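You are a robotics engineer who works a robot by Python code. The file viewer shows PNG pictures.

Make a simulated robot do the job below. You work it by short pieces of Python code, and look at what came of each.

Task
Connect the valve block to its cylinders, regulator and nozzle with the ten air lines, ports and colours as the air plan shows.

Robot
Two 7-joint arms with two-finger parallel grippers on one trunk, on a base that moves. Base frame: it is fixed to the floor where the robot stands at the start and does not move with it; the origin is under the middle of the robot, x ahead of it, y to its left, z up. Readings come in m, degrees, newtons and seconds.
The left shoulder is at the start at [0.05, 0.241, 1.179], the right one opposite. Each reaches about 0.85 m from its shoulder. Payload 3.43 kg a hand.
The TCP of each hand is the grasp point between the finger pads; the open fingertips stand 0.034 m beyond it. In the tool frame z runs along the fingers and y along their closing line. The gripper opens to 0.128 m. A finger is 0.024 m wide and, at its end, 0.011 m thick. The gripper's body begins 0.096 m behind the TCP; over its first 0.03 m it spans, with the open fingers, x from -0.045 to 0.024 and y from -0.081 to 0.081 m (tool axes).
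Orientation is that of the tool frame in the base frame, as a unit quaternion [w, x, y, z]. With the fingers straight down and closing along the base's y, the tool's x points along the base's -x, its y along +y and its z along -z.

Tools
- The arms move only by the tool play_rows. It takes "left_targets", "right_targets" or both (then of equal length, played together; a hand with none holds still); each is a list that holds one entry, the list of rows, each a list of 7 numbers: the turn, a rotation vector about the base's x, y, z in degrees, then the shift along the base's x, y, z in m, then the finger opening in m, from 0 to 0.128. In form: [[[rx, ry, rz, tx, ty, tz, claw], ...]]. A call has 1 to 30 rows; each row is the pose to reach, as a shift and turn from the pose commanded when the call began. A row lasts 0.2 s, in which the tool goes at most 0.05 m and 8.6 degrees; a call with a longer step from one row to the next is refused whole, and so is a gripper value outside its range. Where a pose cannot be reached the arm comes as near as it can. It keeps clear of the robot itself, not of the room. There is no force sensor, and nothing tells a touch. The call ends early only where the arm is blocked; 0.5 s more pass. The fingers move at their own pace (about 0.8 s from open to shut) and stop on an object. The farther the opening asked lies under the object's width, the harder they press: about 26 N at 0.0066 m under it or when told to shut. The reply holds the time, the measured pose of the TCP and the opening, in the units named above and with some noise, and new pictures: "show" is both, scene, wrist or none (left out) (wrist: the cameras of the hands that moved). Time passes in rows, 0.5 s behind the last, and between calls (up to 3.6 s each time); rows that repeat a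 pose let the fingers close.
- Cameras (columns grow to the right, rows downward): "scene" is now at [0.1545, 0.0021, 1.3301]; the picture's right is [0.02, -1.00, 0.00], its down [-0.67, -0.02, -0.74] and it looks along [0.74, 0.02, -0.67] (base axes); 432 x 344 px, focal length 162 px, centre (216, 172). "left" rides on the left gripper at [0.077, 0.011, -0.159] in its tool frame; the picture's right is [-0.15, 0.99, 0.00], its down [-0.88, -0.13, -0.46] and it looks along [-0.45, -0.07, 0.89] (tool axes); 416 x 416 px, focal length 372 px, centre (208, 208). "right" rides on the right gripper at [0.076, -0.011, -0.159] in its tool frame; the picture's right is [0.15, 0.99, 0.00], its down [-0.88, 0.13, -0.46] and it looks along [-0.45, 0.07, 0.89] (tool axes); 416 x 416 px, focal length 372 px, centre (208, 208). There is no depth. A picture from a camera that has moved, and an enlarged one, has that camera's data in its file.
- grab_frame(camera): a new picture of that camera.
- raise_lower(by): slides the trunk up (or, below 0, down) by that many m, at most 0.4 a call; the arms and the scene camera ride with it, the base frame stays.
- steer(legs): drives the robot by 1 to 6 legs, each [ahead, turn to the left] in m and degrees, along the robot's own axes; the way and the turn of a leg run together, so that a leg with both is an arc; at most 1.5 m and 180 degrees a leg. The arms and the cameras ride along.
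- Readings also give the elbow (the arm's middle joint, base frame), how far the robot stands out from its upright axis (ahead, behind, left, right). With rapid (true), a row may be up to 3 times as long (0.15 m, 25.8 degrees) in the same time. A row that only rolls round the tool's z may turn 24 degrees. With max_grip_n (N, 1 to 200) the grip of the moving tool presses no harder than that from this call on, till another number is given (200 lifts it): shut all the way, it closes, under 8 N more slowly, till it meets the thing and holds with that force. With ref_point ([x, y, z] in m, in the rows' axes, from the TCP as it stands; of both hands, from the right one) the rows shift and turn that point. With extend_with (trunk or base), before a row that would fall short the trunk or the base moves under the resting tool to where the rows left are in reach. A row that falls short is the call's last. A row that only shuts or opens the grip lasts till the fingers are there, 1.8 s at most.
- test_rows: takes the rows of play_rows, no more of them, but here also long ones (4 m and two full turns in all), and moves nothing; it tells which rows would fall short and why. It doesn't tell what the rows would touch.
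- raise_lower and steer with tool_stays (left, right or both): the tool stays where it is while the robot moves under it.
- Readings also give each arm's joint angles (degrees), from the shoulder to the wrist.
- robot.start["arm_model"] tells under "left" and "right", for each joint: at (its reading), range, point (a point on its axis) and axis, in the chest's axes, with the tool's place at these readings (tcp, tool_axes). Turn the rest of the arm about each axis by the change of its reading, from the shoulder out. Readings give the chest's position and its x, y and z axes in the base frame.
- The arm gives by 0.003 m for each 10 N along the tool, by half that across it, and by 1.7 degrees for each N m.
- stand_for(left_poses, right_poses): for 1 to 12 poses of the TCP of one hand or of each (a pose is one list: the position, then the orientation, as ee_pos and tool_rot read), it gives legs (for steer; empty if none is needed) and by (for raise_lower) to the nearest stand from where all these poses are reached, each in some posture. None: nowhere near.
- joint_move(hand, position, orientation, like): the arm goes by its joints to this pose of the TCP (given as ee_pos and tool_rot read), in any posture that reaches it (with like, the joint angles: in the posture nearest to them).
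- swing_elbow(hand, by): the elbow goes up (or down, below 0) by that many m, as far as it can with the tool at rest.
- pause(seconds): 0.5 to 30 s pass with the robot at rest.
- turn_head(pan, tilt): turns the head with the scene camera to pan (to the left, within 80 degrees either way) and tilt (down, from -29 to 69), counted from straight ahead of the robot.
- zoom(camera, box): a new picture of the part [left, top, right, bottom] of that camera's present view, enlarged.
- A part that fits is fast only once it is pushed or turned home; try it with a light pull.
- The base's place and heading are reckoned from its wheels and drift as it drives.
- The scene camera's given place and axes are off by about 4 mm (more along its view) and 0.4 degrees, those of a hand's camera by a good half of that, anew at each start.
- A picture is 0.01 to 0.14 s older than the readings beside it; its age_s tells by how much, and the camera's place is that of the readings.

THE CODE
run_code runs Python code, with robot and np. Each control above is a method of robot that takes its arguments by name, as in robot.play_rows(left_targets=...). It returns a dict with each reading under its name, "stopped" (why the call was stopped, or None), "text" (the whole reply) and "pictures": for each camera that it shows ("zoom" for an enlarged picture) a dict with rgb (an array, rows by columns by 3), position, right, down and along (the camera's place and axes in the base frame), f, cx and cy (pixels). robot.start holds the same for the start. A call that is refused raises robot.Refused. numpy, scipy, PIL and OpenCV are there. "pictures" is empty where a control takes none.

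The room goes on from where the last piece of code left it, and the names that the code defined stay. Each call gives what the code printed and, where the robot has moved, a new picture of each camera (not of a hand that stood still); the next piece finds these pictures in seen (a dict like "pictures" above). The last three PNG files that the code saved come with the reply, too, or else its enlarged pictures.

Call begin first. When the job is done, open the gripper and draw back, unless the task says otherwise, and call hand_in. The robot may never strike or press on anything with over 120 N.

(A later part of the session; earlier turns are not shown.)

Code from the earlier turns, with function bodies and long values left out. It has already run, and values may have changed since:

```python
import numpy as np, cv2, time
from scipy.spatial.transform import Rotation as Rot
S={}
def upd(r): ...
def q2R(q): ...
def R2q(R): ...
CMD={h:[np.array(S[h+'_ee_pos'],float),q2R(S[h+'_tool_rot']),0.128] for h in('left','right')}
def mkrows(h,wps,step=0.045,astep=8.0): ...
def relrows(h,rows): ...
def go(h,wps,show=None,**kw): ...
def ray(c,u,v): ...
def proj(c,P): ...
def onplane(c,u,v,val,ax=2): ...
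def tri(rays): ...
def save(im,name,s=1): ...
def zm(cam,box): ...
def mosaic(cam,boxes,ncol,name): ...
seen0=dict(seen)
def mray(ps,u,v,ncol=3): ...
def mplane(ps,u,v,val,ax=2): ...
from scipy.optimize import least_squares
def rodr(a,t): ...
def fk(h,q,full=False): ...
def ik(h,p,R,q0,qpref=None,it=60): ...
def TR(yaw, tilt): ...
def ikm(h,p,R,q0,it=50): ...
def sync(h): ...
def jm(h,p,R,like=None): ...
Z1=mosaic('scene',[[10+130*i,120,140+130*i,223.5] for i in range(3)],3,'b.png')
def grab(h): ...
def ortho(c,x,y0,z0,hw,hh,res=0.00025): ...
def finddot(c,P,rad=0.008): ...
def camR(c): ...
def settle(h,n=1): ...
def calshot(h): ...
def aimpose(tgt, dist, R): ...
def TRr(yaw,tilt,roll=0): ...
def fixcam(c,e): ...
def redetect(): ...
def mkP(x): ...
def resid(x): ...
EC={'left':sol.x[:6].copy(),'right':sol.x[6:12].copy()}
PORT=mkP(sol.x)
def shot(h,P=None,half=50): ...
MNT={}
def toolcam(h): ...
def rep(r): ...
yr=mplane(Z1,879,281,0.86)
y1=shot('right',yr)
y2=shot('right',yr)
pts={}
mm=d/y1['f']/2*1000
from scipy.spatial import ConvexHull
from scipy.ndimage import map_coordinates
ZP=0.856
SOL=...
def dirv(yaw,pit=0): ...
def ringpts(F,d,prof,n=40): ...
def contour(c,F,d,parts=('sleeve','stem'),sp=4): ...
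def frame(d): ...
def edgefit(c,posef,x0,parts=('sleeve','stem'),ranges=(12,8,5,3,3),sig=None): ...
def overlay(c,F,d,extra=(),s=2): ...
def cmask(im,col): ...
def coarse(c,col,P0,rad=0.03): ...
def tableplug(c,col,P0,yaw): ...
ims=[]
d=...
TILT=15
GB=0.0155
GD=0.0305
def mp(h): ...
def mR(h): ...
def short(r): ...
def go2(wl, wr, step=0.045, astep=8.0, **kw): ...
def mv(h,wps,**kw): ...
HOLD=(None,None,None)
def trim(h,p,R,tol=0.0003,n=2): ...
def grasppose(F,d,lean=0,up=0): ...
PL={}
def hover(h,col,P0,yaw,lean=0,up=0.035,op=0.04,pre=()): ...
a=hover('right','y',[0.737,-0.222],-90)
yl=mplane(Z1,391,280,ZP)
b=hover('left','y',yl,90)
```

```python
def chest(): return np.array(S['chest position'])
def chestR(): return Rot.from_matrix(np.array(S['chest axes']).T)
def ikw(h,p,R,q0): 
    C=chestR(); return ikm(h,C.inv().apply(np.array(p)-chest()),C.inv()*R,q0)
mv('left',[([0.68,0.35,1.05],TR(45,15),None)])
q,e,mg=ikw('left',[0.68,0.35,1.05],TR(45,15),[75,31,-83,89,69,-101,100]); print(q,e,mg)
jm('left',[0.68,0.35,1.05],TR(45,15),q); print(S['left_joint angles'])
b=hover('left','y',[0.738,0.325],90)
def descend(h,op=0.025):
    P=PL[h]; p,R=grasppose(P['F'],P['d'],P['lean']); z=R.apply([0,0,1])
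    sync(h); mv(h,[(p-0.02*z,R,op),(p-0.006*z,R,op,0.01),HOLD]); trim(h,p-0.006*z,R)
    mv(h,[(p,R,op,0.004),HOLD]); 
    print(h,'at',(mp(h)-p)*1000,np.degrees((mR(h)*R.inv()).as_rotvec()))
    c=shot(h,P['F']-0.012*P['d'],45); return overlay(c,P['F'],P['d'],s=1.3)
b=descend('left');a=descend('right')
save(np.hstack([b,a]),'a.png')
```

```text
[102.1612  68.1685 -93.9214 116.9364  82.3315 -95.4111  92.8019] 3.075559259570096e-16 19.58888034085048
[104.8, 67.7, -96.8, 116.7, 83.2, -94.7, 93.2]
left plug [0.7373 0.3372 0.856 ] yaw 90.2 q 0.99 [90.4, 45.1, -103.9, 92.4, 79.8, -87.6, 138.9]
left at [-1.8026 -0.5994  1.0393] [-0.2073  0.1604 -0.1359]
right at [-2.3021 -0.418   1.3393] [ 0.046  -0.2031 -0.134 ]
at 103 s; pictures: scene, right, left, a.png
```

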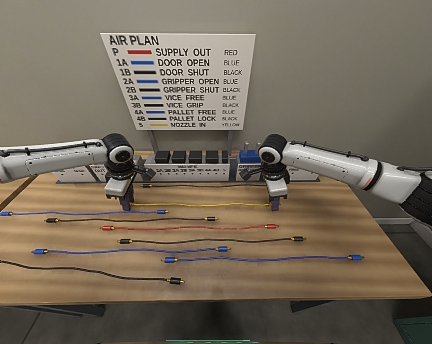

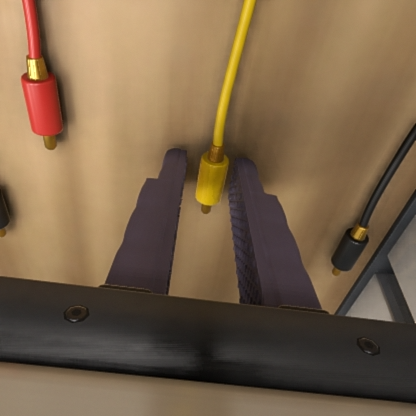

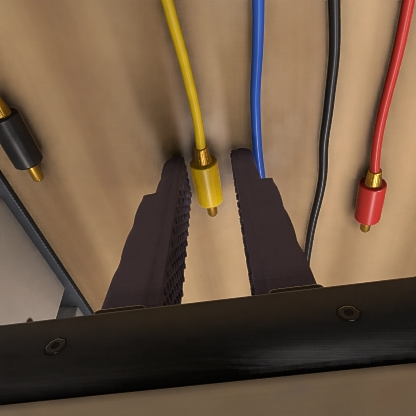

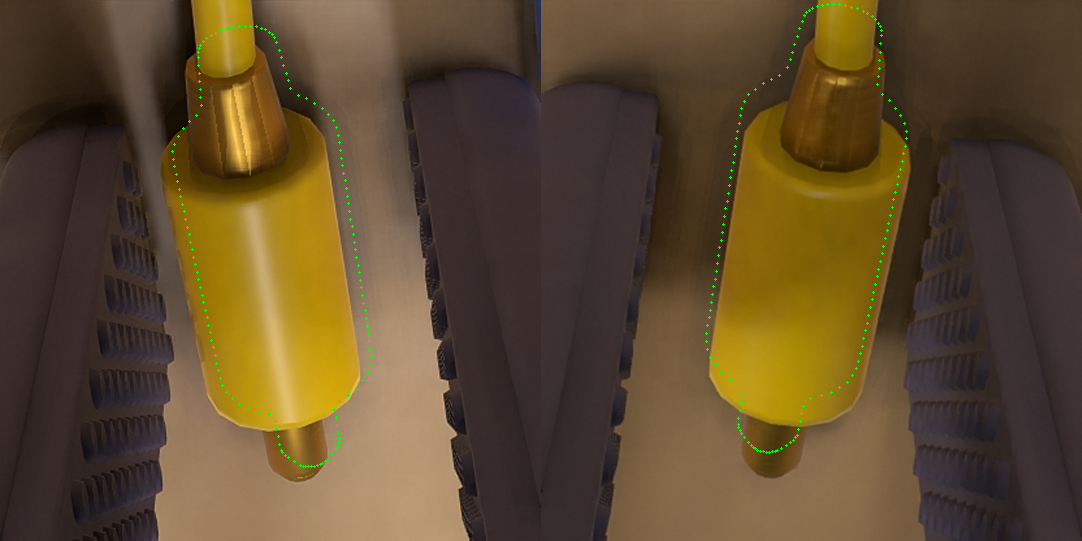

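```python
def st(h):
    P=PL[h]; c=shot(h,P['F']-0.012*P['d'],45); F,d,q=tableplug(c,P['col'],P['F']-0.0135*P['d'],np.degrees(np.arctan2(P['d'][1],P['d'][0])))
    print(h,'err',(mp(h)-CMD[h][0])*1000,'F',F,round(q,2),'tool',mR(h).inv().apply(F-mp(h)),'cam',mR(h).inv().apply(c['position']-mp(h)),S['chest position'],S['chest axes'][0],S['robot x, y, heading'])
    return overlay(c,F,d,s=1.3)
upd(robot.pause(seconds=1)); st('left');st('right')
for k in range(3):
    go2([(CMD['left'][0]+[0,0,0.002],None,None),HOLD,HOLD],[(CMD['right'][0]+[0,0,0.002],None,None),HOLD,HOLD]); b=st('left');a=st('right')
save(np.hstack([b,a]),'a.png')
```

```text
left err [-1.8026 -0.5994  1.0393] F [0.7387 0.3415 0.856 ] 0.66 tool [-0.0195 -0.0032  0.0367] cam [ 0.0773  0.0096 -0.1585] [0.2425, 0.0003, 1.2215] [1.0, -0.0034, 0.0004] [0.2404, 0.0008, -0.2]
right err [-2.3021 -0.318   1.1393] F [ 0.7381 -0.239   0.856 ] 0.55 tool [-0.019   0.0029  0.0368] cam [ 0.0751 -0.0107 -0.1584] [0.2425, 0.0003, 1.2215] [1.0, -0.0034, 0.0004] [0.2404, 0.0008, -0.2]
left err [-2.8026  0.0006 -1.7607] F [0.7389 0.3434 0.856 ] 0.66 tool [-0.021  -0.0044  0.0363] cam [ 0.0775  0.0089 -0.1613] [0.2428, 0.0005, 1.2215] [1.0, -0.0034, 0.0] [0.2404, 0.0008, -0.2]
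right err [-1.3021 -0.118  -0.1607] F [ 0.7375 -0.239   0.856 ] 0.55 tool [-0.019   0.0012  0.0375] cam [ 0.0763 -0.0116 -0.1586] [0.2428, 0.0005, 1.2215] [1.0, -0.0034, 0.0] [0.2404, 0.0008, -0.2]
left err [-2.2026  0.7006  0.5393] F [0.7373 0.3416 0.856 ] 0.62 tool [-0.0175 -0.0022  0.0398] cam [ 0.0784  0.0099 -0.1592] [0.2428, 0.0006, 1.2215] [1.0, -0.0034, 0.0] [0.2404, 0.0008, -0.2]
right err [-0.7021 -0.218   0.0393] F [ 0.7377 -0.2376  0.856 ] 0.51 tool [-0.0171  0.0008  0.0392] cam [ 0.0759 -0.0119 -0.1593] [0.2428, 0.0006, 1.2215] [1.0, -0.0034, 0.0] [0.2404, 0.0008, -0.2]
left err [-2.0026 -1.0994  0.2393] F [0.7376 0.3432 0.856 ] 0.65 tool [-0.0203 -0.0022  0.0423] cam [ 0.0764  0.0106 -0.1587] [0.2428, 0.0006, 1.2215] [1.0, -0.0034, 0.0] [0.2404, 0.0008, -0.2]
right err [ 0.6979 -0.518  -0.0607] F [ 0.7364 -0.2404  0.856 ] 0.59 tool [-0.019  -0.0019  0.0417] cam [ 0.0754 -0.0145 -0.1587] [0.2428, 0.0006, 1.2215] [1.0, -0.0034, 0.0] [0.2404, 0.0008, -0.2]
at 106 s; pictures: scene, right, left, a.png
```

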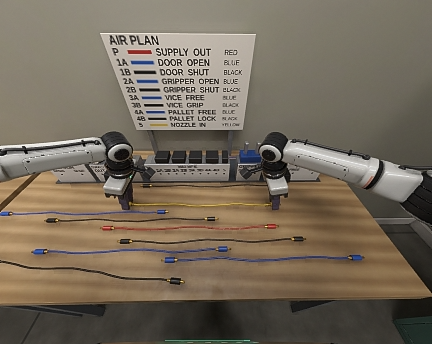

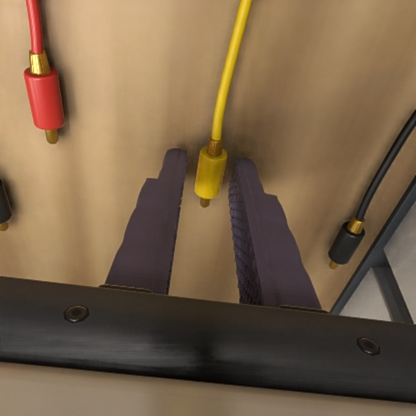

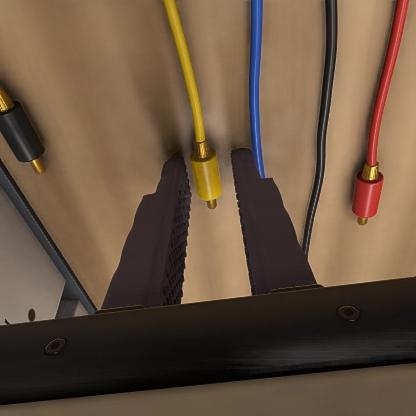

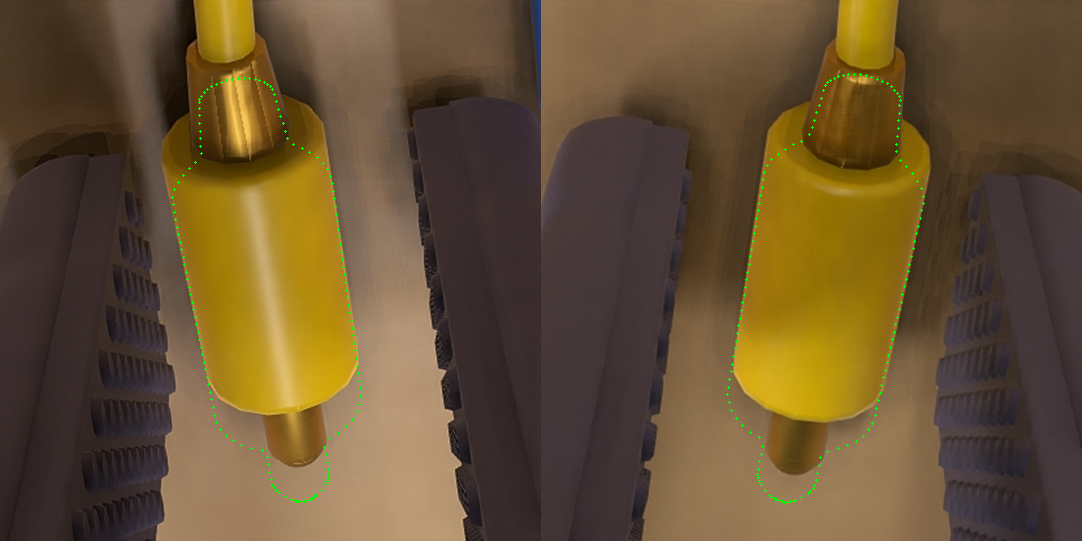

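```python
def tableplug(c,col,P0,yaw,usecoarse=True):
    C=coarse(c,col,P0) if usecoarse else None
    if C is None: C=np.array([P0[0],P0[1],ZP])
    pf=lambda x:(np.array([x[0],x[1],ZP])+0.0135*dirv(x[2]),dirv(x[2]))
    d=dirv(np.radians(yaw)); best=(None,-1)
    for ds,dy in[(0,0),(0.002,0),(0.004,0),(-0.002,0),(0.002,10),(0.002,-10),(0.006,0),(-0.004,0)]:
        r=edgefit(c,pf,[*(C+ds*d)[:2],np.radians(yaw+dy)])
        if r[1]>best[1]: best=r
        if best[1]>0.9: break
    F,d=pf(best[0]); return F,d,best[1]
def st(h):
    P=PL[h]; c=shot(h,P['F']-0.012*P['d'],50); F,d,q=tableplug(c,P['col'],P['F']-0.0135*P['d'],np.degrees(np.arctan2(P['d'][1],P['d'][0])))
    print(h,'tcp-cmd',np.round((mp(h)-CMD[h][0])*1000,1),'cam-cmd',np.round((c['position']-CMD[h][0])*1000,1),'F',F,round(q,2),c['along'])
    return overlay(c,F,d,s=1.3)
for k in range(6):
    dz=[0,0,0.002] if k<3 else [0.002,0,0] if k==3 else [0,0.002,0] if k==4 else [-0.002,-0.002,0]
    go2([(CMD['left'][0]+dz,None,None),HOLD,HOLD],[(CMD['right'][0]+dz,None,None),HOLD,HOLD]); b=st('left');a=st('right')
save(np.hstack([b,a]),'a.png')
```

```text
left tcp-cmd [-0.7 -0.2 -1.2] cam-cmd [ -11.2 -117.6  132.5] F [0.7378 0.336  0.856 ] 0.85 [ 0.0629  0.6683 -0.7412]
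right tcp-cmd [-2.8  0.7 -0.3] cam-cmd [-14.8 114.7 134.1] F [ 0.7364 -0.2361  0.856 ] 0.76 [ 0.0661 -0.6679 -0.7413]
left tcp-cmd [-1.8 -0.4 -1.4] cam-cmd [ -10.6 -116.5  132.2] F [0.7387 0.3365 0.856 ] 0.89 [ 0.0643  0.6673 -0.742 ]
right tcp-cmd [-3.2  0.1  1.1] cam-cmd [-13.8 114.  134.9] F [ 0.7373 -0.2377  0.856 ] 0.67 [ 0.0657 -0.6688 -0.7405]
left tcp-cmd [-1.6 -0.5 -0.6] cam-cmd [ -12.4 -116.8  132. ] F [0.7371 0.3358 0.856 ] 0.91 [ 0.0651  0.6665 -0.7426]
right tcp-cmd [-3.1  0.3  0.1] cam-cmd [-13.8 114.6 133.5] F [ 0.7376 -0.236   0.856 ] 0.7 [ 0.0671 -0.6682 -0.741 ]
left tcp-cmd [-1.2 -0.2  0.2] cam-cmd [ -11.3 -116.2  132.3] F [0.7377 0.337  0.856 ] 0.89 [ 0.0628  0.6683 -0.7412]
right tcp-cmd [-1.   0.1 -0.9] cam-cmd [-13.4 113.6 133.3] F [ 0.7372 -0.2364  0.856 ] 0.88 [ 0.0664 -0.6679 -0.7413]
left tcp-cmd [-0.5 -0.1  0.3] cam-cmd [ -11.7 -116.4  132.8] F [0.7374 0.3375 0.856 ] 0.88 [ 0.0638  0.6686 -0.7409]
right tcp-cmd [-1.7 -0.9  0.1] cam-cmd [-12.9 113.9 132.9] F [ 0.7375 -0.2361  0.856 ] 0.9 [ 0.0658 -0.6676 -0.7416]
left tcp-cmd [-1.4 -0.7 -0.4] cam-cmd [ -10.8 -116.9  133. ] F [0.738  0.3366 0.856 ] 0.87 [ 0.0643  0.6679 -0.7415]
right tcp-cmd [-1.3 -0.5  0.4] cam-cmd [-13.9 113.8 133.5] F [ 0.737  -0.2359  0.856 ] 0.89 [ 0.0677 -0.667  -0.742 ]
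at 111 s; pictures: scene, right, left, a.png
```

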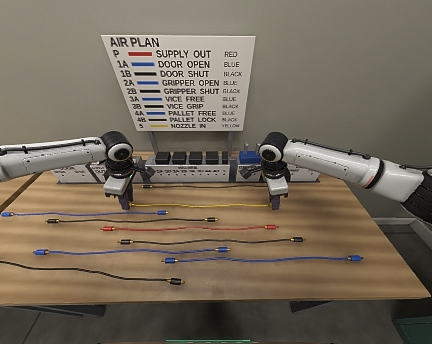

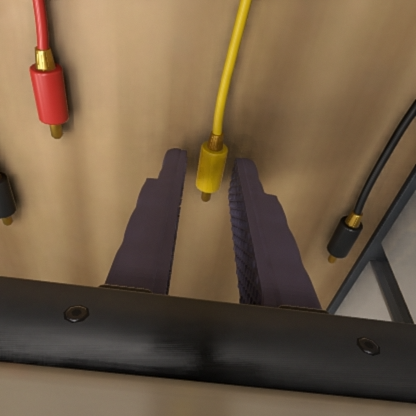

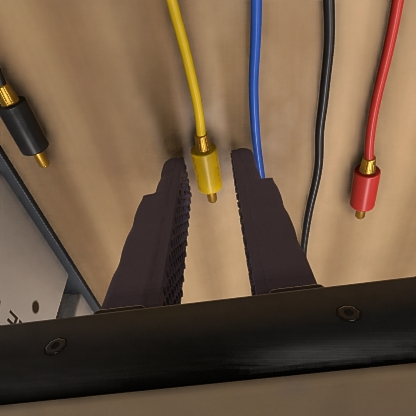

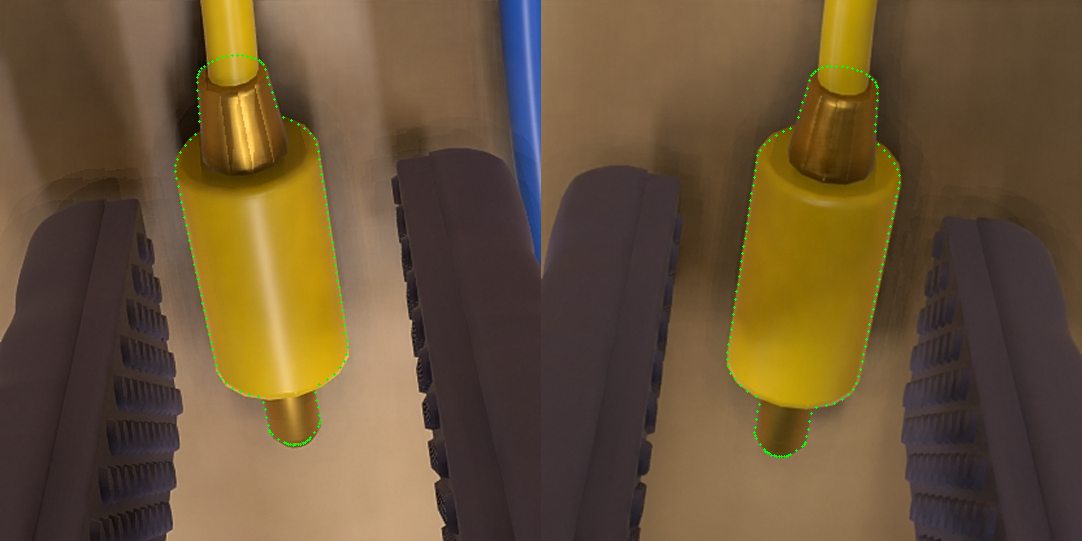

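```python
for h,sg in(('left',1),('right',-1)):
    a=np.radians(8.43)*sg; Rz=Rot.from_euler('z',a); b=np.arcsin(0.4552)
    M=np.array([[0,1,0],[-np.cos(b),0,-np.sin(b)],[-np.sin(b),0,np.cos(b)]]).T
    MNT[h]=(Rz.apply([0.0773,0,-0.159]),Rz*Rot.from_matrix(M))
    print(MNT[h][0],MNT[h][1].as_matrix().T)
CMD['left'][0]=CMD['left'][0]+np.array([-1.2,-0.35,-0.5])/1000
CMD['right'][0]=CMD['right'][0]+np.array([-2.2,0,0.1])/1000
RES={'left':[],'right':[]}
def toolcam(h,pose=None):
    p,R=(CMD[h][:2] if pose is None else pose); M=(R*MNT[h][1]).as_matrix()
    return fixcam(dict(position=p+R.apply(MNT[h][0]),right=M[:,0],down=M[:,1],along=M[:,2],f=371.9,cx=208,cy=208),EC[h])
def shot(h,P=None,half=50):
    c0=toolcam(h)
    if P is None: c,_=grab(h)
    else:
        u,v=proj(c0,P); u=int(np.clip(u,half,416-half)); v=int(np.clip(v,half,416-half))
        c=zm(h,[u-half,v-half,u+half,v+half])
    Rt=camR(c)*MNT[h][1].inv(); pt=np.array(c['position'])-CMD[h][1].apply(MNT[h][0])
    RES[h].append(np.r_[0.6*pt+0.4*mp(h)-CMD[h][0],(Rt*CMD[h][1].inv()).as_rotvec()])
    o=dict(c); o.update({k:c0[k] for k in('position','right','down','along')}); o['pose']=(CMD[h][0].copy(),CMD[h][1]); return o
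def fixoff(h,n=4):
    e=np.mean(RES[h][-n:],0); RES[h]=[x-e for x in RES[h][-n:]]
    CMD[h][0]=CMD[h][0]+e[:3]; CMD[h][1]=Rot.from_rotvec(e[3:])*CMD[h][1]; return e
base={h:CMD[h][0]+[0,0,0.012] for h in CMD}
VW={'left':[],'right':[]}
go2([(base['left'],None,0.06)],[(base['right'],None,0.06)])
for dx,dy,dz in[(0,0,0),(0.018,0.0,0),(0.018,0.05,0),(-0.018,0.05,0),(-0.018,-0.04,0),(0.018,-0.04,0),(0,0,0.06),(0,0,0)]:
    go2([(base['left']+[dx,dy,dz],None,None),HOLD,HOLD],[(base['right']+[dx,-dy,dz],None,None),HOLD,HOLD])
    for h in VW:
        P=PL[h]; c=shot(h,P['F']-0.012*P['d'],45); F,d,q=tableplug(c,'y',P['F']-0.0135*P['d'],np.degrees(np.arctan2(P['d'][1],P['d'][0])),False)
        VW[h].append((c,F,d)); print(h,F,round(q,2),np.round(RES[h][-1]*1000,1))
for h in VW:
    rs=[(c['position'],(F-c['position'])/np.linalg.norm(F-c['position'])) for c,F,d in VW[h]]
    print(h,tri(rs),np.mean(RES[h],0)*1000)
```

```text
[ 0.0765  0.0113 -0.159 ] [[-0.1466  0.9892 -0.    ]
 [-0.8808 -0.1305 -0.4552]
 [-0.4503 -0.0667  0.8904]]
[ 0.0765 -0.0113 -0.159 ] [[ 0.1466  0.9892  0.    ]
 [-0.8808  0.1305 -0.4552]
 [-0.4503  0.0667  0.8904]]
left [0.7381 0.3387 0.856 ] 0.82 [-0.8  0.2 -1.9  0.8 -0.1 -1.2]
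right [ 0.7373 -0.2349  0.856 ] 0.73 [ 0.1 -0.  -0.3 -1.5 -1.5 -1.1]
left [0.7384 0.3381 0.856 ] 0.85 [ 0.4 -1.1  0.  -1.8  2.5 -1. ]
right [ 0.7374 -0.2346  0.856 ] 0.93 [ 0.8  0.1 -0.7 -1.4  4.8 -1.5]
left [0.7388 0.3366 0.856 ] 0.88 [-0.8 -0.3 -0.  -2.3  1.6 -0.2]
right [ 0.7382 -0.2345  0.856 ] 0.89 [-0.3 -0.5 -0.2 -0.7  3.2 -1.6]
left [0.7385 0.337  0.856 ] 0.66 [ 0.1  1.  -0.5 -2.3  2.5 -1.7]
right [ 0.7377 -0.2349  0.856 ] 0.66 [ 1.3 -0.4 -1.5 -1.7  2.2 -2.7]
left [0.7384 0.3378 0.856 ] 0.85 [ 0.1  0.4  0.6  0.8  2.6 -0.3]
right [ 0.7379 -0.2359  0.856 ] 0.86 [ 0.7  1.1 -1.1 -3.1  2.6 -3.2]
left [0.7386 0.3386 0.856 ] 0.95 [-1.7 -0.4  1.2 -1.1  2.2 -0.5]
right [ 0.7393 -0.235   0.856 ] 0.98 [-1.1  0.   0.8  0.2  3.  -2.9]
left [0.7384 0.3378 0.856 ] 0.89 [ 0.1  0.2 -0.9 -2.3  2.2  0. ]
right [ 0.7385 -0.2347  0.856 ] 0.98 [-0.3 -0.2 -0.1 -0.7  1.8 -3.4]
left [0.7383 0.3386 0.856 ] 0.81 [-0.1 -0.  -0.9 -0.6  1.1 -1.7]
right [ 0.7385 -0.236   0.856 ] 0.67 [ 0.1 -0.1 -1.  -1.2  4.  -3.5]
left (array([0.7383, 0.3362, 0.8584]), [0.0006944780086206948, 0.00016692327896982578, 0.0008713476629006431, 0.00036600622921240144, 0.0005694492116934912, 0.0003396180586989237, 0.0002504051452841698, 0.0005036148986776104]) [-0.3374  0.0209 -0.2807 -1.1074  1.8141 -0.8238]
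right (array([ 0.738 , -0.2345,  0.8568]), [0.0008227448593203073, 0.0007139599292148541, 0.00039907898404604195, 0.0004491020919130675, 0.0005674684822202971, 0.0012762681471511648, 0.00043776176131069845, 0.0008113393290020779]) [ 0.1719  0.0006 -0.5032 -1.2701  2.5152 -2.4886]
at 119 s; pictures: scene, right, left, 205_zoom.png, 207_zoom.png, 208_zoom.png
```

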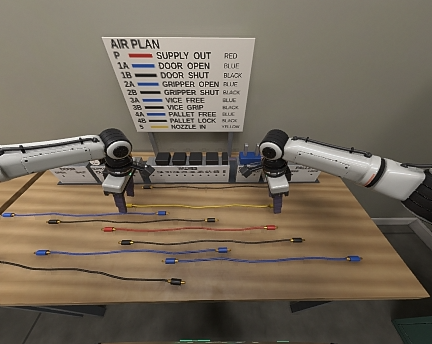

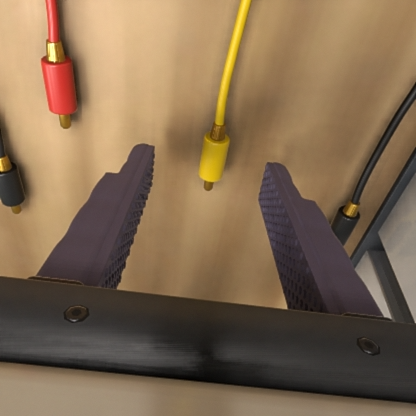

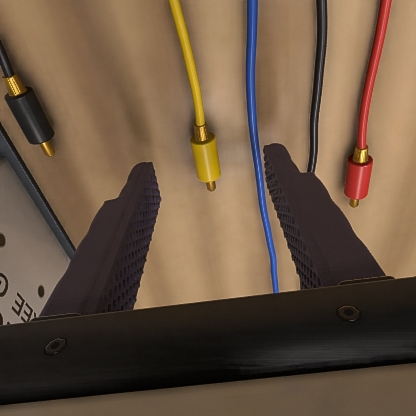

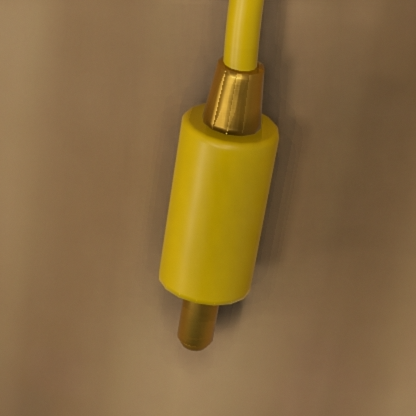

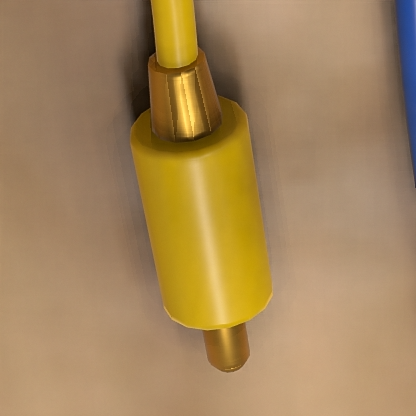

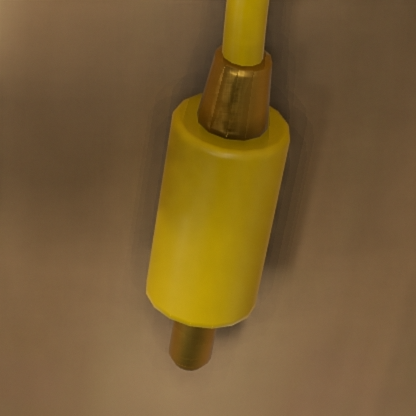

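```python
ZP=0.8573
SOL={'sleeve':[(0,0.00745),(-0.0262,0.00745),(-0.0272,0.0066)],'stem':[(0.012,0.0019),(0.0103,0.003),(0,0.003)],'fer':[(-0.027,0.0044),(-0.036,0.0034)]}
def yawof(d): return np.degrees(np.arctan2(d[1],d[0]))
def lookplug(h,coarse_=False,half=50):
    P=PL[h]; c=shot(h,P['F']-0.012*P['d'],half); F,d,q=tableplug(c,P['col'],P['F']-0.0135*P['d'],yawof(P['d']),coarse_)
    P['F'],P['d'],P['q']=F,d,q; return c
def descend(h,op=0.025):
    P=PL[h]
    for up in(0.016,0.005,0.0):
        p,R=grasppose(P['F'],P['d'],P['lean'],up)
        mv(h,[(p,R,op,0.012 if up else 0.004),HOLD]); c=shot(h,P['F']-0.012*P['d'],50)
        F,d,q=tableplug(c,P['col'],P['F']-0.0135*P['d'],yawof(P['d']),False)
        if q>0.5: P['F'],P['d']=F,d
        else: print('weak fit',q)
        if up==0.016:
            e=fixoff(h,3); P['F']=P['F']+[e[0],e[1],0]
    print(h,'F in tool',np.round(R.inv().apply(P['F']-p)*1000,1),'q',round(q,2),'res',np.round(RES[h][-1]*1000,1))
    return overlay(c,P['F'],P['d'],s=1.2)
for h in PL: fixoff(h,8); lookplug(h)
b=descend('left');a=descend('right')
go2([(None,None,0.0),HOLD,HOLD],[(None,None,0.0),HOLD,HOLD]); print(S['left_gripper_width'],S['right_gripper_width'])
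cs=[shot(h,PL[h]['F']-0.012*PL[h]['d'],50) for h in('left','right')]
G0={h:c for h,c in zip(('left','right'),cs)}
go2([(CMD['left'][0]+[0,-0.01,0.06],None,None,0.02),HOLD],[(CMD['right'][0]+[0,0.01,0.06],None,None,0.02),HOLD])
c2=[shot(h,CMD[h][0]+CMD[h][1].apply([-0.003,0,0.031]),50) for h in('left','right')]
save(np.hstack([b,a]),'a.png'); save(np.hstack([c['rgb'] for c in cs+c2]),'b.png')
print(S['left_gripper_width'],S['right_gripper_width'])
```

```text
left F in tool [-14.8   0.1  34.5] q 0.94 res [-0.8  0.4  0.  -1.9 -4.1 -8.2]
right F in tool [-14.8  -0.4  34.5] q 0.93 res [ 0.3  0.7 -0.4 -1.3 -2.8  2.7]
0.0138 0.0137
0.0138 0.0137
at 127 s; pictures: scene, right, left, a.png, b.png
```

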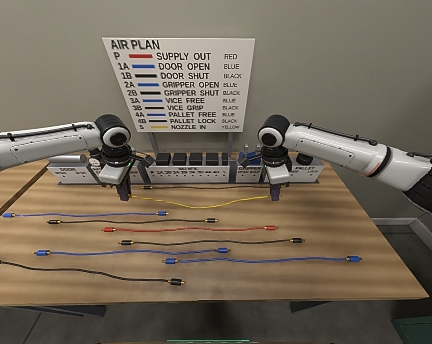

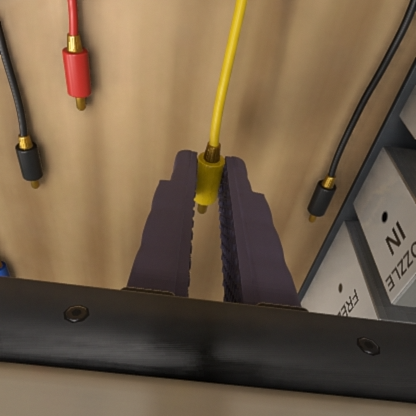

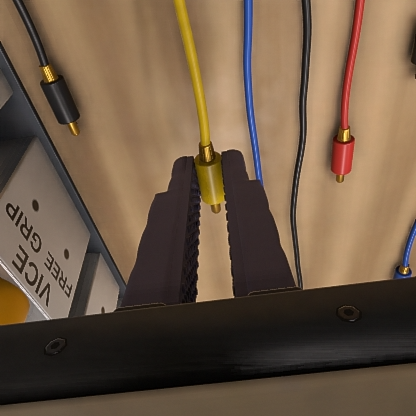

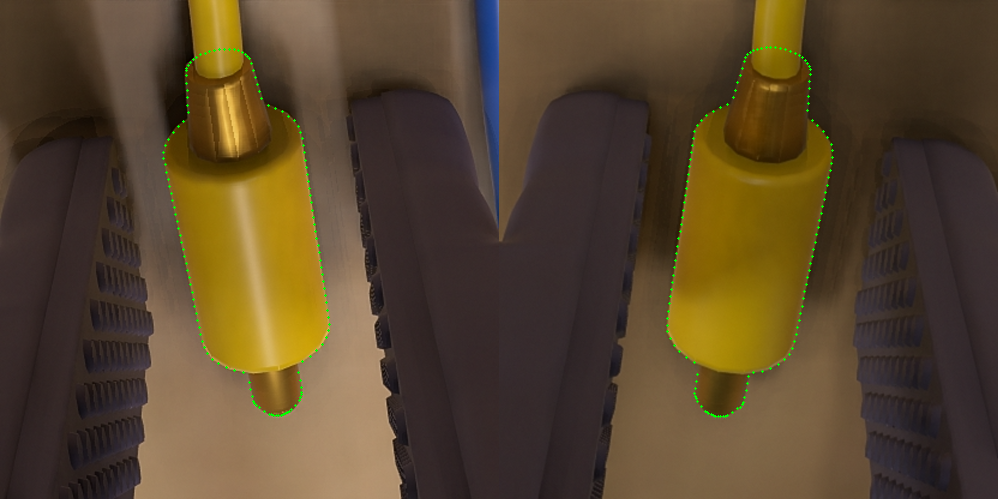

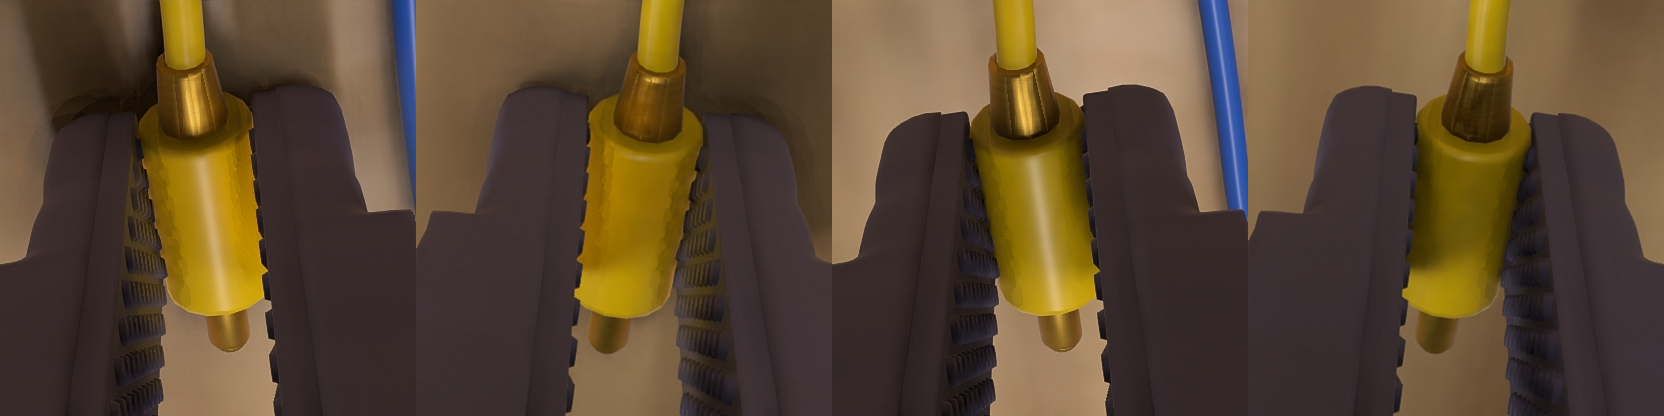

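```python
def testgo(h,wps):
    rows=[(np.array(w[0],float),w[1],CMD[h][2]) for w in wps]
    return robot.test_rows(**{h+'_targets':[relrows(h,rows)]})['text']
for Fl,Fr in [([0.50,0.05,ZP],[0.50,-0.515,ZP]),([0.475,0.17,ZP],[0.50,-0.39,ZP])]:
    pl,Rl=grasppose(np.array(Fl),dirv(np.radians(90)));pr,Rr_=grasppose(np.array(Fr),dirv(np.radians(-90)))
    print(testgo('left',[(pl+[0,0,0.07],Rl),(pl,Rl)])); print(testgo('right',[(pr+[0,0,0.07],Rr_),(pr,Rr_)]))
    print(ikw('left',pl,Rl,S['left_joint angles']),ikw('right',pr,Rr_,S['right_joint angles']))
```

```text
left hand would fall short: row 1, 2 (row 1: the arm would meet the robot's body; short by 0.067 m and 0.0 degrees; another posture of the arm reaches the last pose; with extend_with the robot looks for a place from which the rows are in reach)
every row is in reach
(array([  43.8918,    4.3989,  -76.8411,  116.19  ,   48.9638, -115.    ,  172.    ]), np.float64(0.12359942359817509), np.float64(0.0)) (array([ 47.4456, 100.7045, -78.1783, 127.9065,  62.7798, -70.3122, 126.8074]), np.float64(2.5390492034179084e-16), np.float64(16.093461402935006))
left hand would fall short: row 1, 2 (row 1: joint 6, 7 at its end (1 is at the shoulder); short by 0.11 m and 0.0 degrees; another posture of the arm reaches the last pose; with extend_with the robot looks for a place from which the rows are in reach)
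right hand would fall short: row 1 (row 1: joint 4 at its end (1 is at the shoulder); short by 0.004 m and 0.0 degrees; another posture of the arm reaches the last pose; with extend_with the robot looks for a place from which the rows are in reach)
(array([  40.3668,   28.0531,  -74.953 ,  137.3229,   50.8244, -115.    ,  172.    ]), np.float64(0.10646812246843049), np.float64(0.0)) (array([ 50.0184,  82.4192, -78.796 , 139.9396,  56.9904, -89.0956, 150.9629]), np.float64(1.7521893791306718e-16), np.float64(4.060363285171434))
at 127 s; pictures: scene
```

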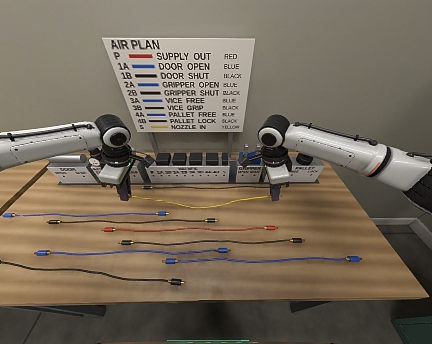

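```python
r=upd(robot.turn_head(pan=-80,tilt=25)); cR=r['pictures']['scene']; save(cR['rgb'],'a.png',2)
r=upd(robot.turn_head(pan=80,tilt=25)); cL=r['pictures']['scene']; save(cL['rgb'],'b.png',2)
r=upd(robot.turn_head(pan=0,tilt=45))
print(onplane(seen0['scene'],381,292,0),onplane(seen0['scene'],410,222,0),onplane(seen0['scene'],385,219,0))
```

```text
[ 0.4547 -1.1009  0.    ] [ 0.9957 -1.7496  0.    ] [ 1.0216 -1.5445  0.    ]
at 133 s; pictures: scene, a.png, b.png
```

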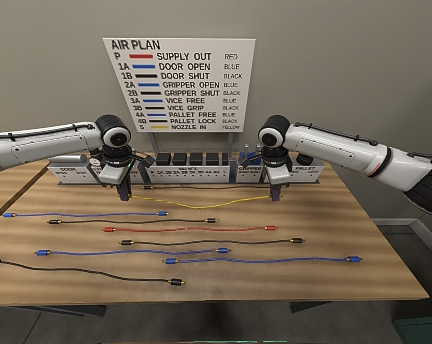

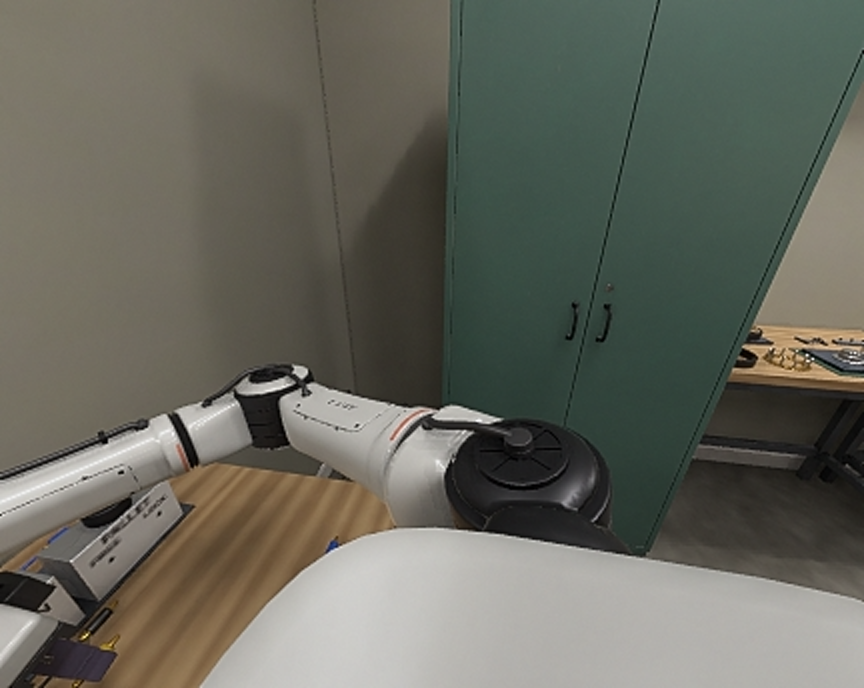

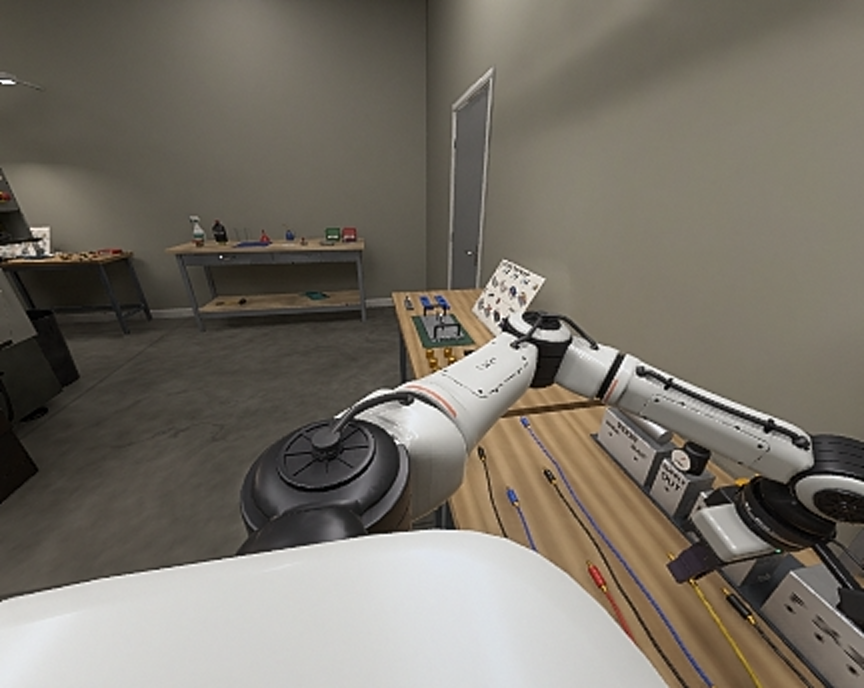

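```python
def drive(legs):
    C0,c0=chestR(),np.array(S['robot x, y, heading']); a0=yawof(C0.apply([1,0,0]))
    r=upd(robot.steer(legs=[[float(a),float(b)] for a,b in legs]))
    c1=np.array(S['robot x, y, heading']); dR=Rot.from_euler('z',yawof(chestR().apply([1,0,0]))-a0,degrees=True)
    for h in CMD:
        CMD[h][0]=dR.apply(CMD[h][0]-[c0[0],c0[1],0])+[c1[0],c1[1],0]; CMD[h][1]=dR*CMD[h][1]; RES[h]=[]
    print('base',S['robot x, y, heading'],r['stopped'],[np.round((mp(h)-CMD[h][0])*1000,1) for h in CMD],[l for l in r['text'].split('\n') if 'bump' in l or 'stop' in l])
    return r
def legs_to(x,y,hd=0,xturn=0.15,ang=45):
    x0,y0,h0=S['robot x, y, heading']; legs=[]; dy=y-y0
    if abs(dy)<0.012:
        if abs(h0)>0.5: legs.append([0,-h0])
        legs.append([x-x0,0]); 
        if abs(hd)>0.5: legs.append([0,hd])
        return legs
    if x0>xturn+0.01:
        legs.append([(xturn-x0)/np.cos(np.radians(h0)),0]); dy-=(xturn-x0)*np.tan(np.radians(h0)); x0=xturn
    run=abs(dy)/np.tan(np.radians(ang)); L=abs(dy)/np.sin(np.radians(ang))
    if x0+run<=min(xturn,x)+0.02: th=np.sign(dy)*ang; legs+=[[0,th-h0],[L,0]]; x0+=run
    else: th=-np.sign(dy)*ang; legs+=[[0,th-h0],[-L,0]]; x0-=run
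    legs.append([0,-th])
    if abs(x-x0)>0.005: legs.append([x-x0,0])
    if abs(hd)>0.5: legs.append([0,hd])
    return legs
go2([(CMD['left'][0]+[0,-0.03,0.08],None,None)],[(CMD['right'][0]+[0,-0.01,0.08],None,None)])
lg=legs_to(0.03,-0.25); print(lg)
r=drive(lg)
print(CMD['left'][0],CMD['right'][0])
```

```text
[[np.float64(-0.09040055075109112), 0], [0, np.float64(45.2)], [np.float64(-0.3551310261641622), 0], [0, np.float64(-45.0)], [np.float64(0.13111555681041637), 0]]
base [0.0259, -0.248, 0.0] None [array([-2.5,  3.6,  0.1]), array([-2.1,  3. ,  2. ])] []
[0.522  0.027  1.0268] [ 0.5238 -0.4575  1.0268]
at 143 s; pictures: scene, right, left
```

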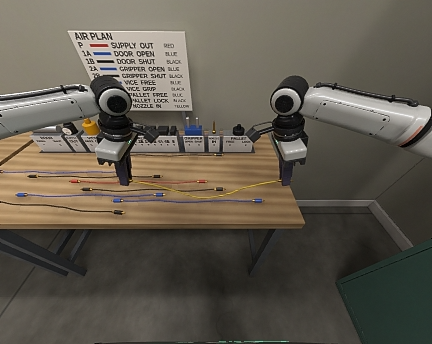

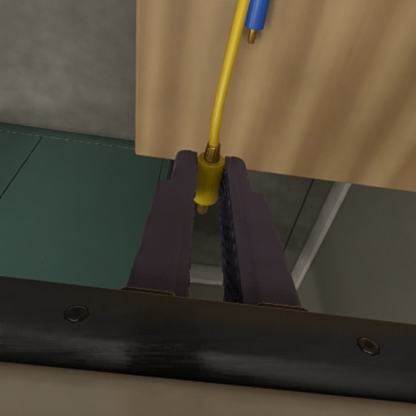

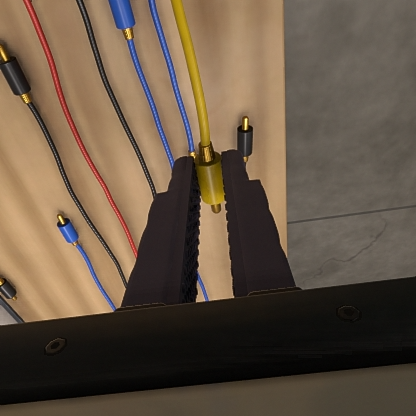

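```python
cl=shot('left');cr=shot('right');fixoff('left');fixoff('right')
cl=shot('left');cr=shot('right')
print('k4',onplane(cl,245,140,ZP),'edge',onplane(cl,285,100,0.85),onplane(cl,288,220,0.85),'b3',onplane(cl,170,60,0.853),onplane(cl,156,10,0.853))
print('corner',onplane(cr,136,155,0.85),onplane(cr,400,188,0.85),onplane(cr,137,10,0.85),'b3',onplane(cr,256,15,ZP))
```

```text
k4 [0.4896 0.1077 0.8573] edge [0.4502 0.0767 0.85  ] [0.4476 0.2297 0.85  ] b3 [0.5441 0.0244 0.853 ] [ 0.5466 -0.0136  0.853 ]
corner [ 0.4559 -0.5629  0.85  ] [ 0.7335 -0.5571  0.85  ] [ 0.4547 -0.4277  0.85  ] b3 [ 0.5448 -0.4152  0.8573]
at 143 s; pictures: none, as the robot has not moved
```

```python
pl,Rl=grasppose(np.array([0.505,0.042,ZP+0.001]),dirv(np.radians(90)));pr,Rr_=grasppose(np.array([0.505,-0.524,ZP+0.001]),dirv(np.radians(-90)))
go2([(pl+[0,0,0.07],Rl,None),(pl+[0,0,0.012],Rl,None,0.02),HOLD],[(pr+[0,0,0.07],Rr_,None),(pr+[0,0,0.012],Rr_,None,0.02),HOLD])
for h in CMD: shot(h); print(fixoff(h,1)*1000)
go2([(pl,Rl,None,0.006),HOLD,(None,None,0.026),(pl+[0,0,0.05],None,None,0.02),(pl+[0,0,0.14],None,None)],[(pr,Rr_,None,0.006),HOLD,(None,None,0.026),(pr+[0,0,0.05],None,None,0.02),(pr+[0,0,0.14],None,None)])
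```

```text
[ 0.6194 -0.7591  2.0643  3.1342 -0.0766  1.7397]
[ 0.5394  0.5391  2.0443 -1.7772 -1.009   1.9809]
at 147 s; pictures: scene, right, left
```

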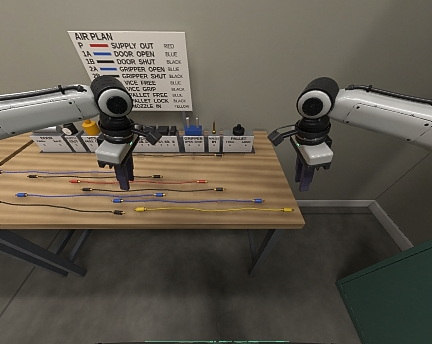

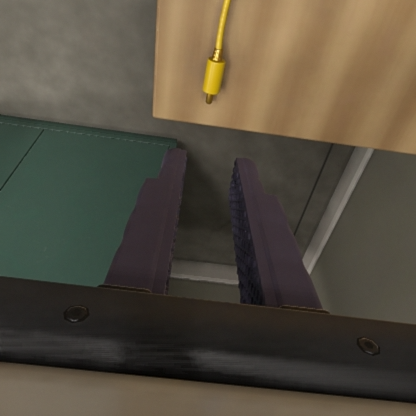

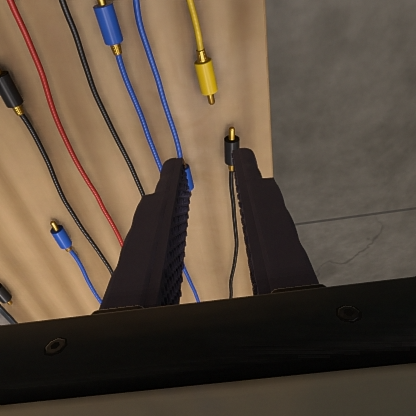

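```python
PORT0={k:np.array([0.0,v[1],0.0]) for k,v in PORT.items()}
REG=dict(x=0.8569,y=0.0,a=0.0,z=0.8995)
def portpos(k,g=None):
    g=g or REG; y=PORT0[k][1]; return np.array([g['x']-y*np.sin(g['a']),g['y']+y*np.cos(g['a']),g['z']])
def rawshot(h):
    c,_=grab(h); return fixcam(c,EC[h])
def register(cams,rad=0.012,fixz=False):
    for it in range(2):
        obs=[]
        for c in cams:
            for k in PORT0:
                f=finddot(c,portpos(k),rad)
                if f is not None: obs.append((c,k,f[0]))
        g0=np.array([REG['x'],REG['y'],REG['a'],REG['z']])
        def f(x):
            g=dict(x=x[0],y=x[1],a=x[2],z=x[3])
            return np.r_[np.concatenate([proj(c,portpos(k,g))-uv for c,k,uv in obs]),(x[3]-0.8995)/(0.00005 if fixz else 0.0005),(x[2]-g0[2])/0.02]
        s=least_squares(f,g0,x_scale=0.001,loss='soft_l1'); REG.update(x=s.x[0],y=s.x[1],a=s.x[2],z=s.x[3])
    print('REG',{k:round(float(v),4) for k,v in REG.items()},[k for _,k,_ in obs],'rms',round(float(np.sqrt(np.mean(s.fun**2))),2))
x0,y0,_=S['robot x, y, heading']
go2([([x0+0.45,y0+0.28,1.06],TR(0,25),0.07)],[([x0+0.45,y0-0.28,1.06],TR(0,25),0.07)])
r=drive(legs_to(0.26,-0.08))
go2([([0.74,0.16,0.99],TR(0,22),0.1),HOLD],[([0.74,-0.28,0.99],TR(0,22),0.1),HOLD])
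cl,cr=shot('left'),shot('right'); fixoff('left');fixoff('right')
register([rawshot('left'),rawshot('right')])
```

```text
base [0.2529, -0.0818, -1.0] None [array([ 2.5, -0.5,  1.5]), array([ 3. , -2.8,  0.5])] []
REG {'x': 0.8488, 'y': -0.0043, 'a': -0.0004, 'z': 0.8993} ['1A', '1B', '2A', '2B', '3A', '4B', 'NZ', 'PF'] rms 0.53
at 160 s; pictures: scene, right, left
```

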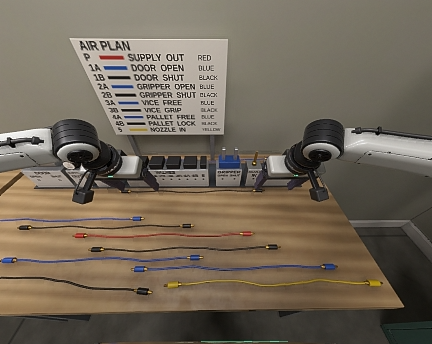

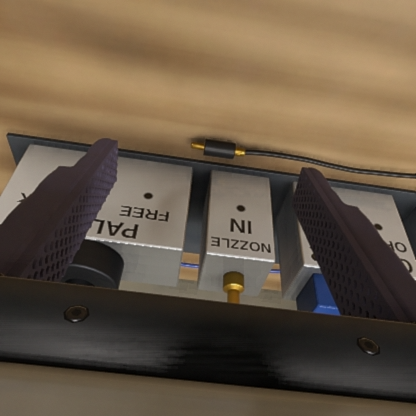

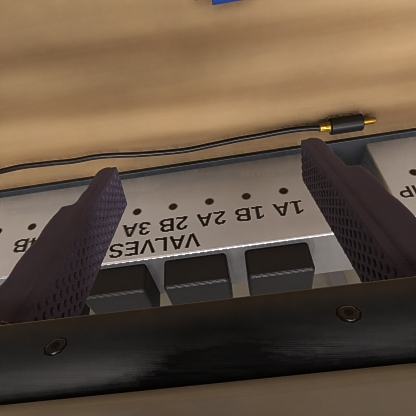

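```python
kl=onplane(cl,347,124,ZP);kr=onplane(cr,220,149,ZP);print(kl,kr,'plate',onplane(cl,347,139,0.852),onplane(cr,220,161,0.852))
def grasppose(F,d,lean=0,up=0):
    if lean:  # leaning grip, only for dragging
        R=Rot.from_rotvec(d*np.radians(lean))*TR(yawof(d),0)
        return F-0.0135*d-(0.031+up)*R.apply([0,0,1]),R
    R=TR(yawof(d),TILT); return F-GB*d-(GD+up)*R.apply([0,0,1]),R
def hover2(spec,op=0.04,up=0.035,high=0.05):
    W={}
    for h,(col,P0,yaw,lean) in spec.items():
        d=dirv(np.radians(yaw)); F=np.array([P0[0],P0[1],ZP])+0.0135*d; PL[h]=dict(F=F,d=d,col=col,lean=lean)
        p,R=grasppose(F,d,lean,up); z=R.apply([0,0,1]); W[h]=[(p-high*z,R,op),(p,R,op,0.025),HOLD]
    if len(W)==2: go2(W['left'],W['right'])
    else: mv(h,W[h])
    ims=[]
    for h in W:
        c=lookplug(h,True,65); P=PL[h]; print(h,P['F'],round(yawof(P['d']),1),'q',round(P['q'],2),S[h+'_joint angles'],np.round(RES[h][-1]*1000,1)); ims.append(overlay(c,P['F'],P['d'],s=1.2))
    return np.hstack(ims)
go2([([0.74,0.27,1.0],TR(90,0),0.03)],[([0.74,-0.26,1.0],TR(-90,0),0.03)])
save(hover2({'left':('k',kl,90,-10),'right':('k',kr,-90,10)},op=0.024),'a.png')
```

```text
[0.8158 0.2747 0.8573] [ 0.8188 -0.2658  0.8573] plate [0.8371 0.2793 0.852 ] [ 0.8372 -0.263   0.852 ]
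left [0.8211 0.2897 0.8573] 89.6 q 0.76 [85.3, 56.8, -97.3, 84.8, 83.7, -69.4, 120.9] [  0.7   1.4   0.2 -12.2  -2.8   1.8]
right [ 0.8213 -0.2801  0.8573] -89.5 q 0.63 [79.7, 33.5, -88.5, 84.6, 73.9, -78.9, 141.5] [-0.1 -1.4  0.3 -2.8  1.4 -3. ]
at 164 s; pictures: scene, right, left, a.png
```

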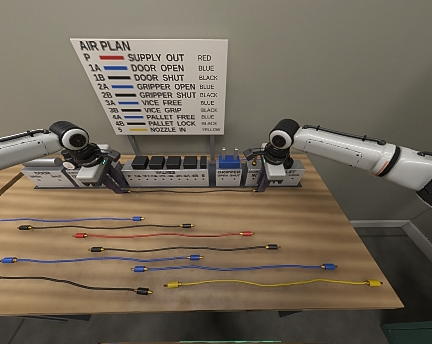

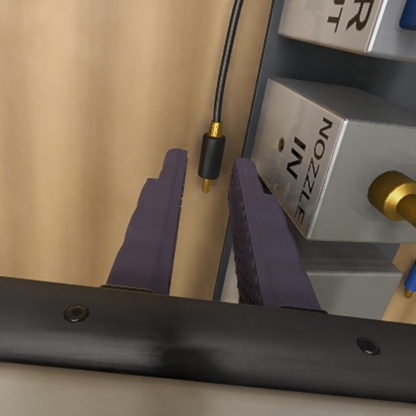

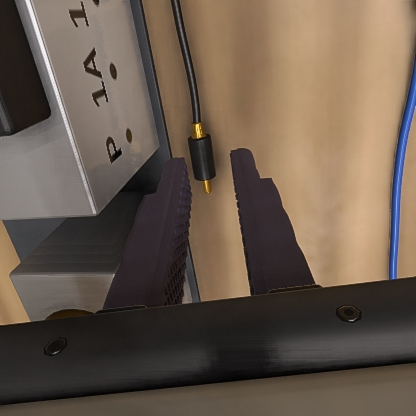

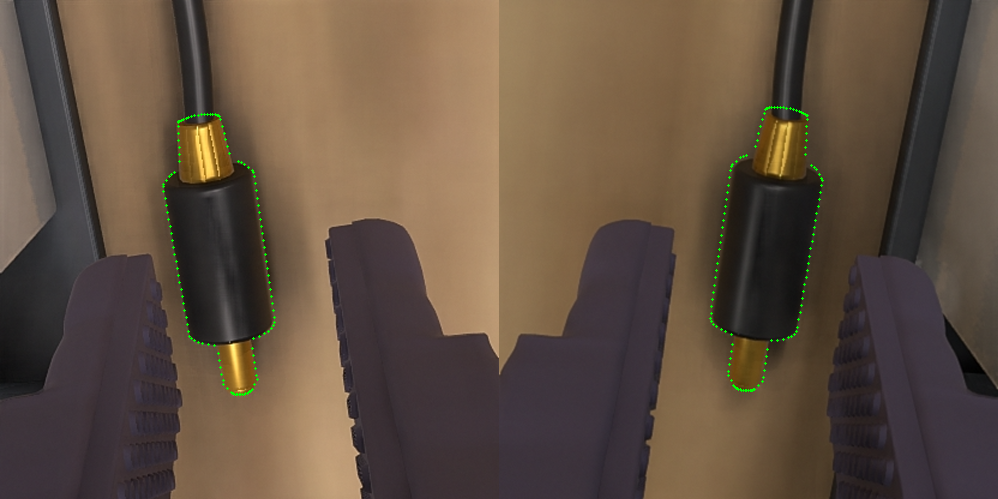

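```python
for h,c0 in(('left',cl),('right',cr)):
    P=PL[h]; c=shot(h,P['F']-0.012*P['d'],50)
    pf=lambda x:(np.array(x[:3]),dirv(x[3]))
    x,q=edgefit(c,pf,[*P['F'],np.radians(yawof(P['d']))],ranges=(8,5,3,3,3)); print(h,'free z',x,q)
    C0=kl if h=='left' else kr
    print(tri([(c0['position'],(C0-c0['position'])/np.linalg.norm(C0-c0['position'])),ray(c,*proj(c,P['F']-0.0135*P['d']))]))
    print(np.round(np.array(RES[h])*1000,1))
print(S['chest axes'],S['chest position'])
c=shot('right'); 
f=finddot(c,portpos('NZ')); print(f)
print(tri([ray(c,281,144),ray(cr,241,208)]))
```

```text
left free z [0.8216 0.2905 0.8553 1.5654] 0.7643312101910829
(array([0.8232, 0.2789, 0.8483]), [0.00047854901751336645, 0.00047854901751330633])
[[  0.    0.    0.    0.    0.    0. ]
 [  0.7   1.4   0.2 -12.2  -2.8   1.8]
 [  0.7   1.4   0.2 -12.2  -2.8   1.8]]
right free z [ 0.8234 -0.2837  0.849  -1.57  ] 0.832258064516129
(array([ 0.821 , -0.2663,  0.8557]), [0.0009580251368341832, 0.0009580251368342391])
[[ 0.   0.   0.   0.   0.   0. ]
 [-0.1 -1.4  0.3 -2.8  1.4 -3. ]
 [-0.1 -1.4  0.3 -2.8  1.4 -3. ]]
[[0.9998, -0.0181, 0.0003], [0.0181, 0.9998, 0.0], [-0.0003, 0.0, 1.0]] [0.253, -0.0823, 1.2324]
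(array([281.3409, 145.1247]), array([ 0.8487, -0.2437,  0.8966]))
(array([ 0.8472, -0.2421,  0.8978]), [0.0008288706778725396, 0.0008288706778723856])
at 164 s; pictures: 265_zoom.png, 266_zoom.png
```

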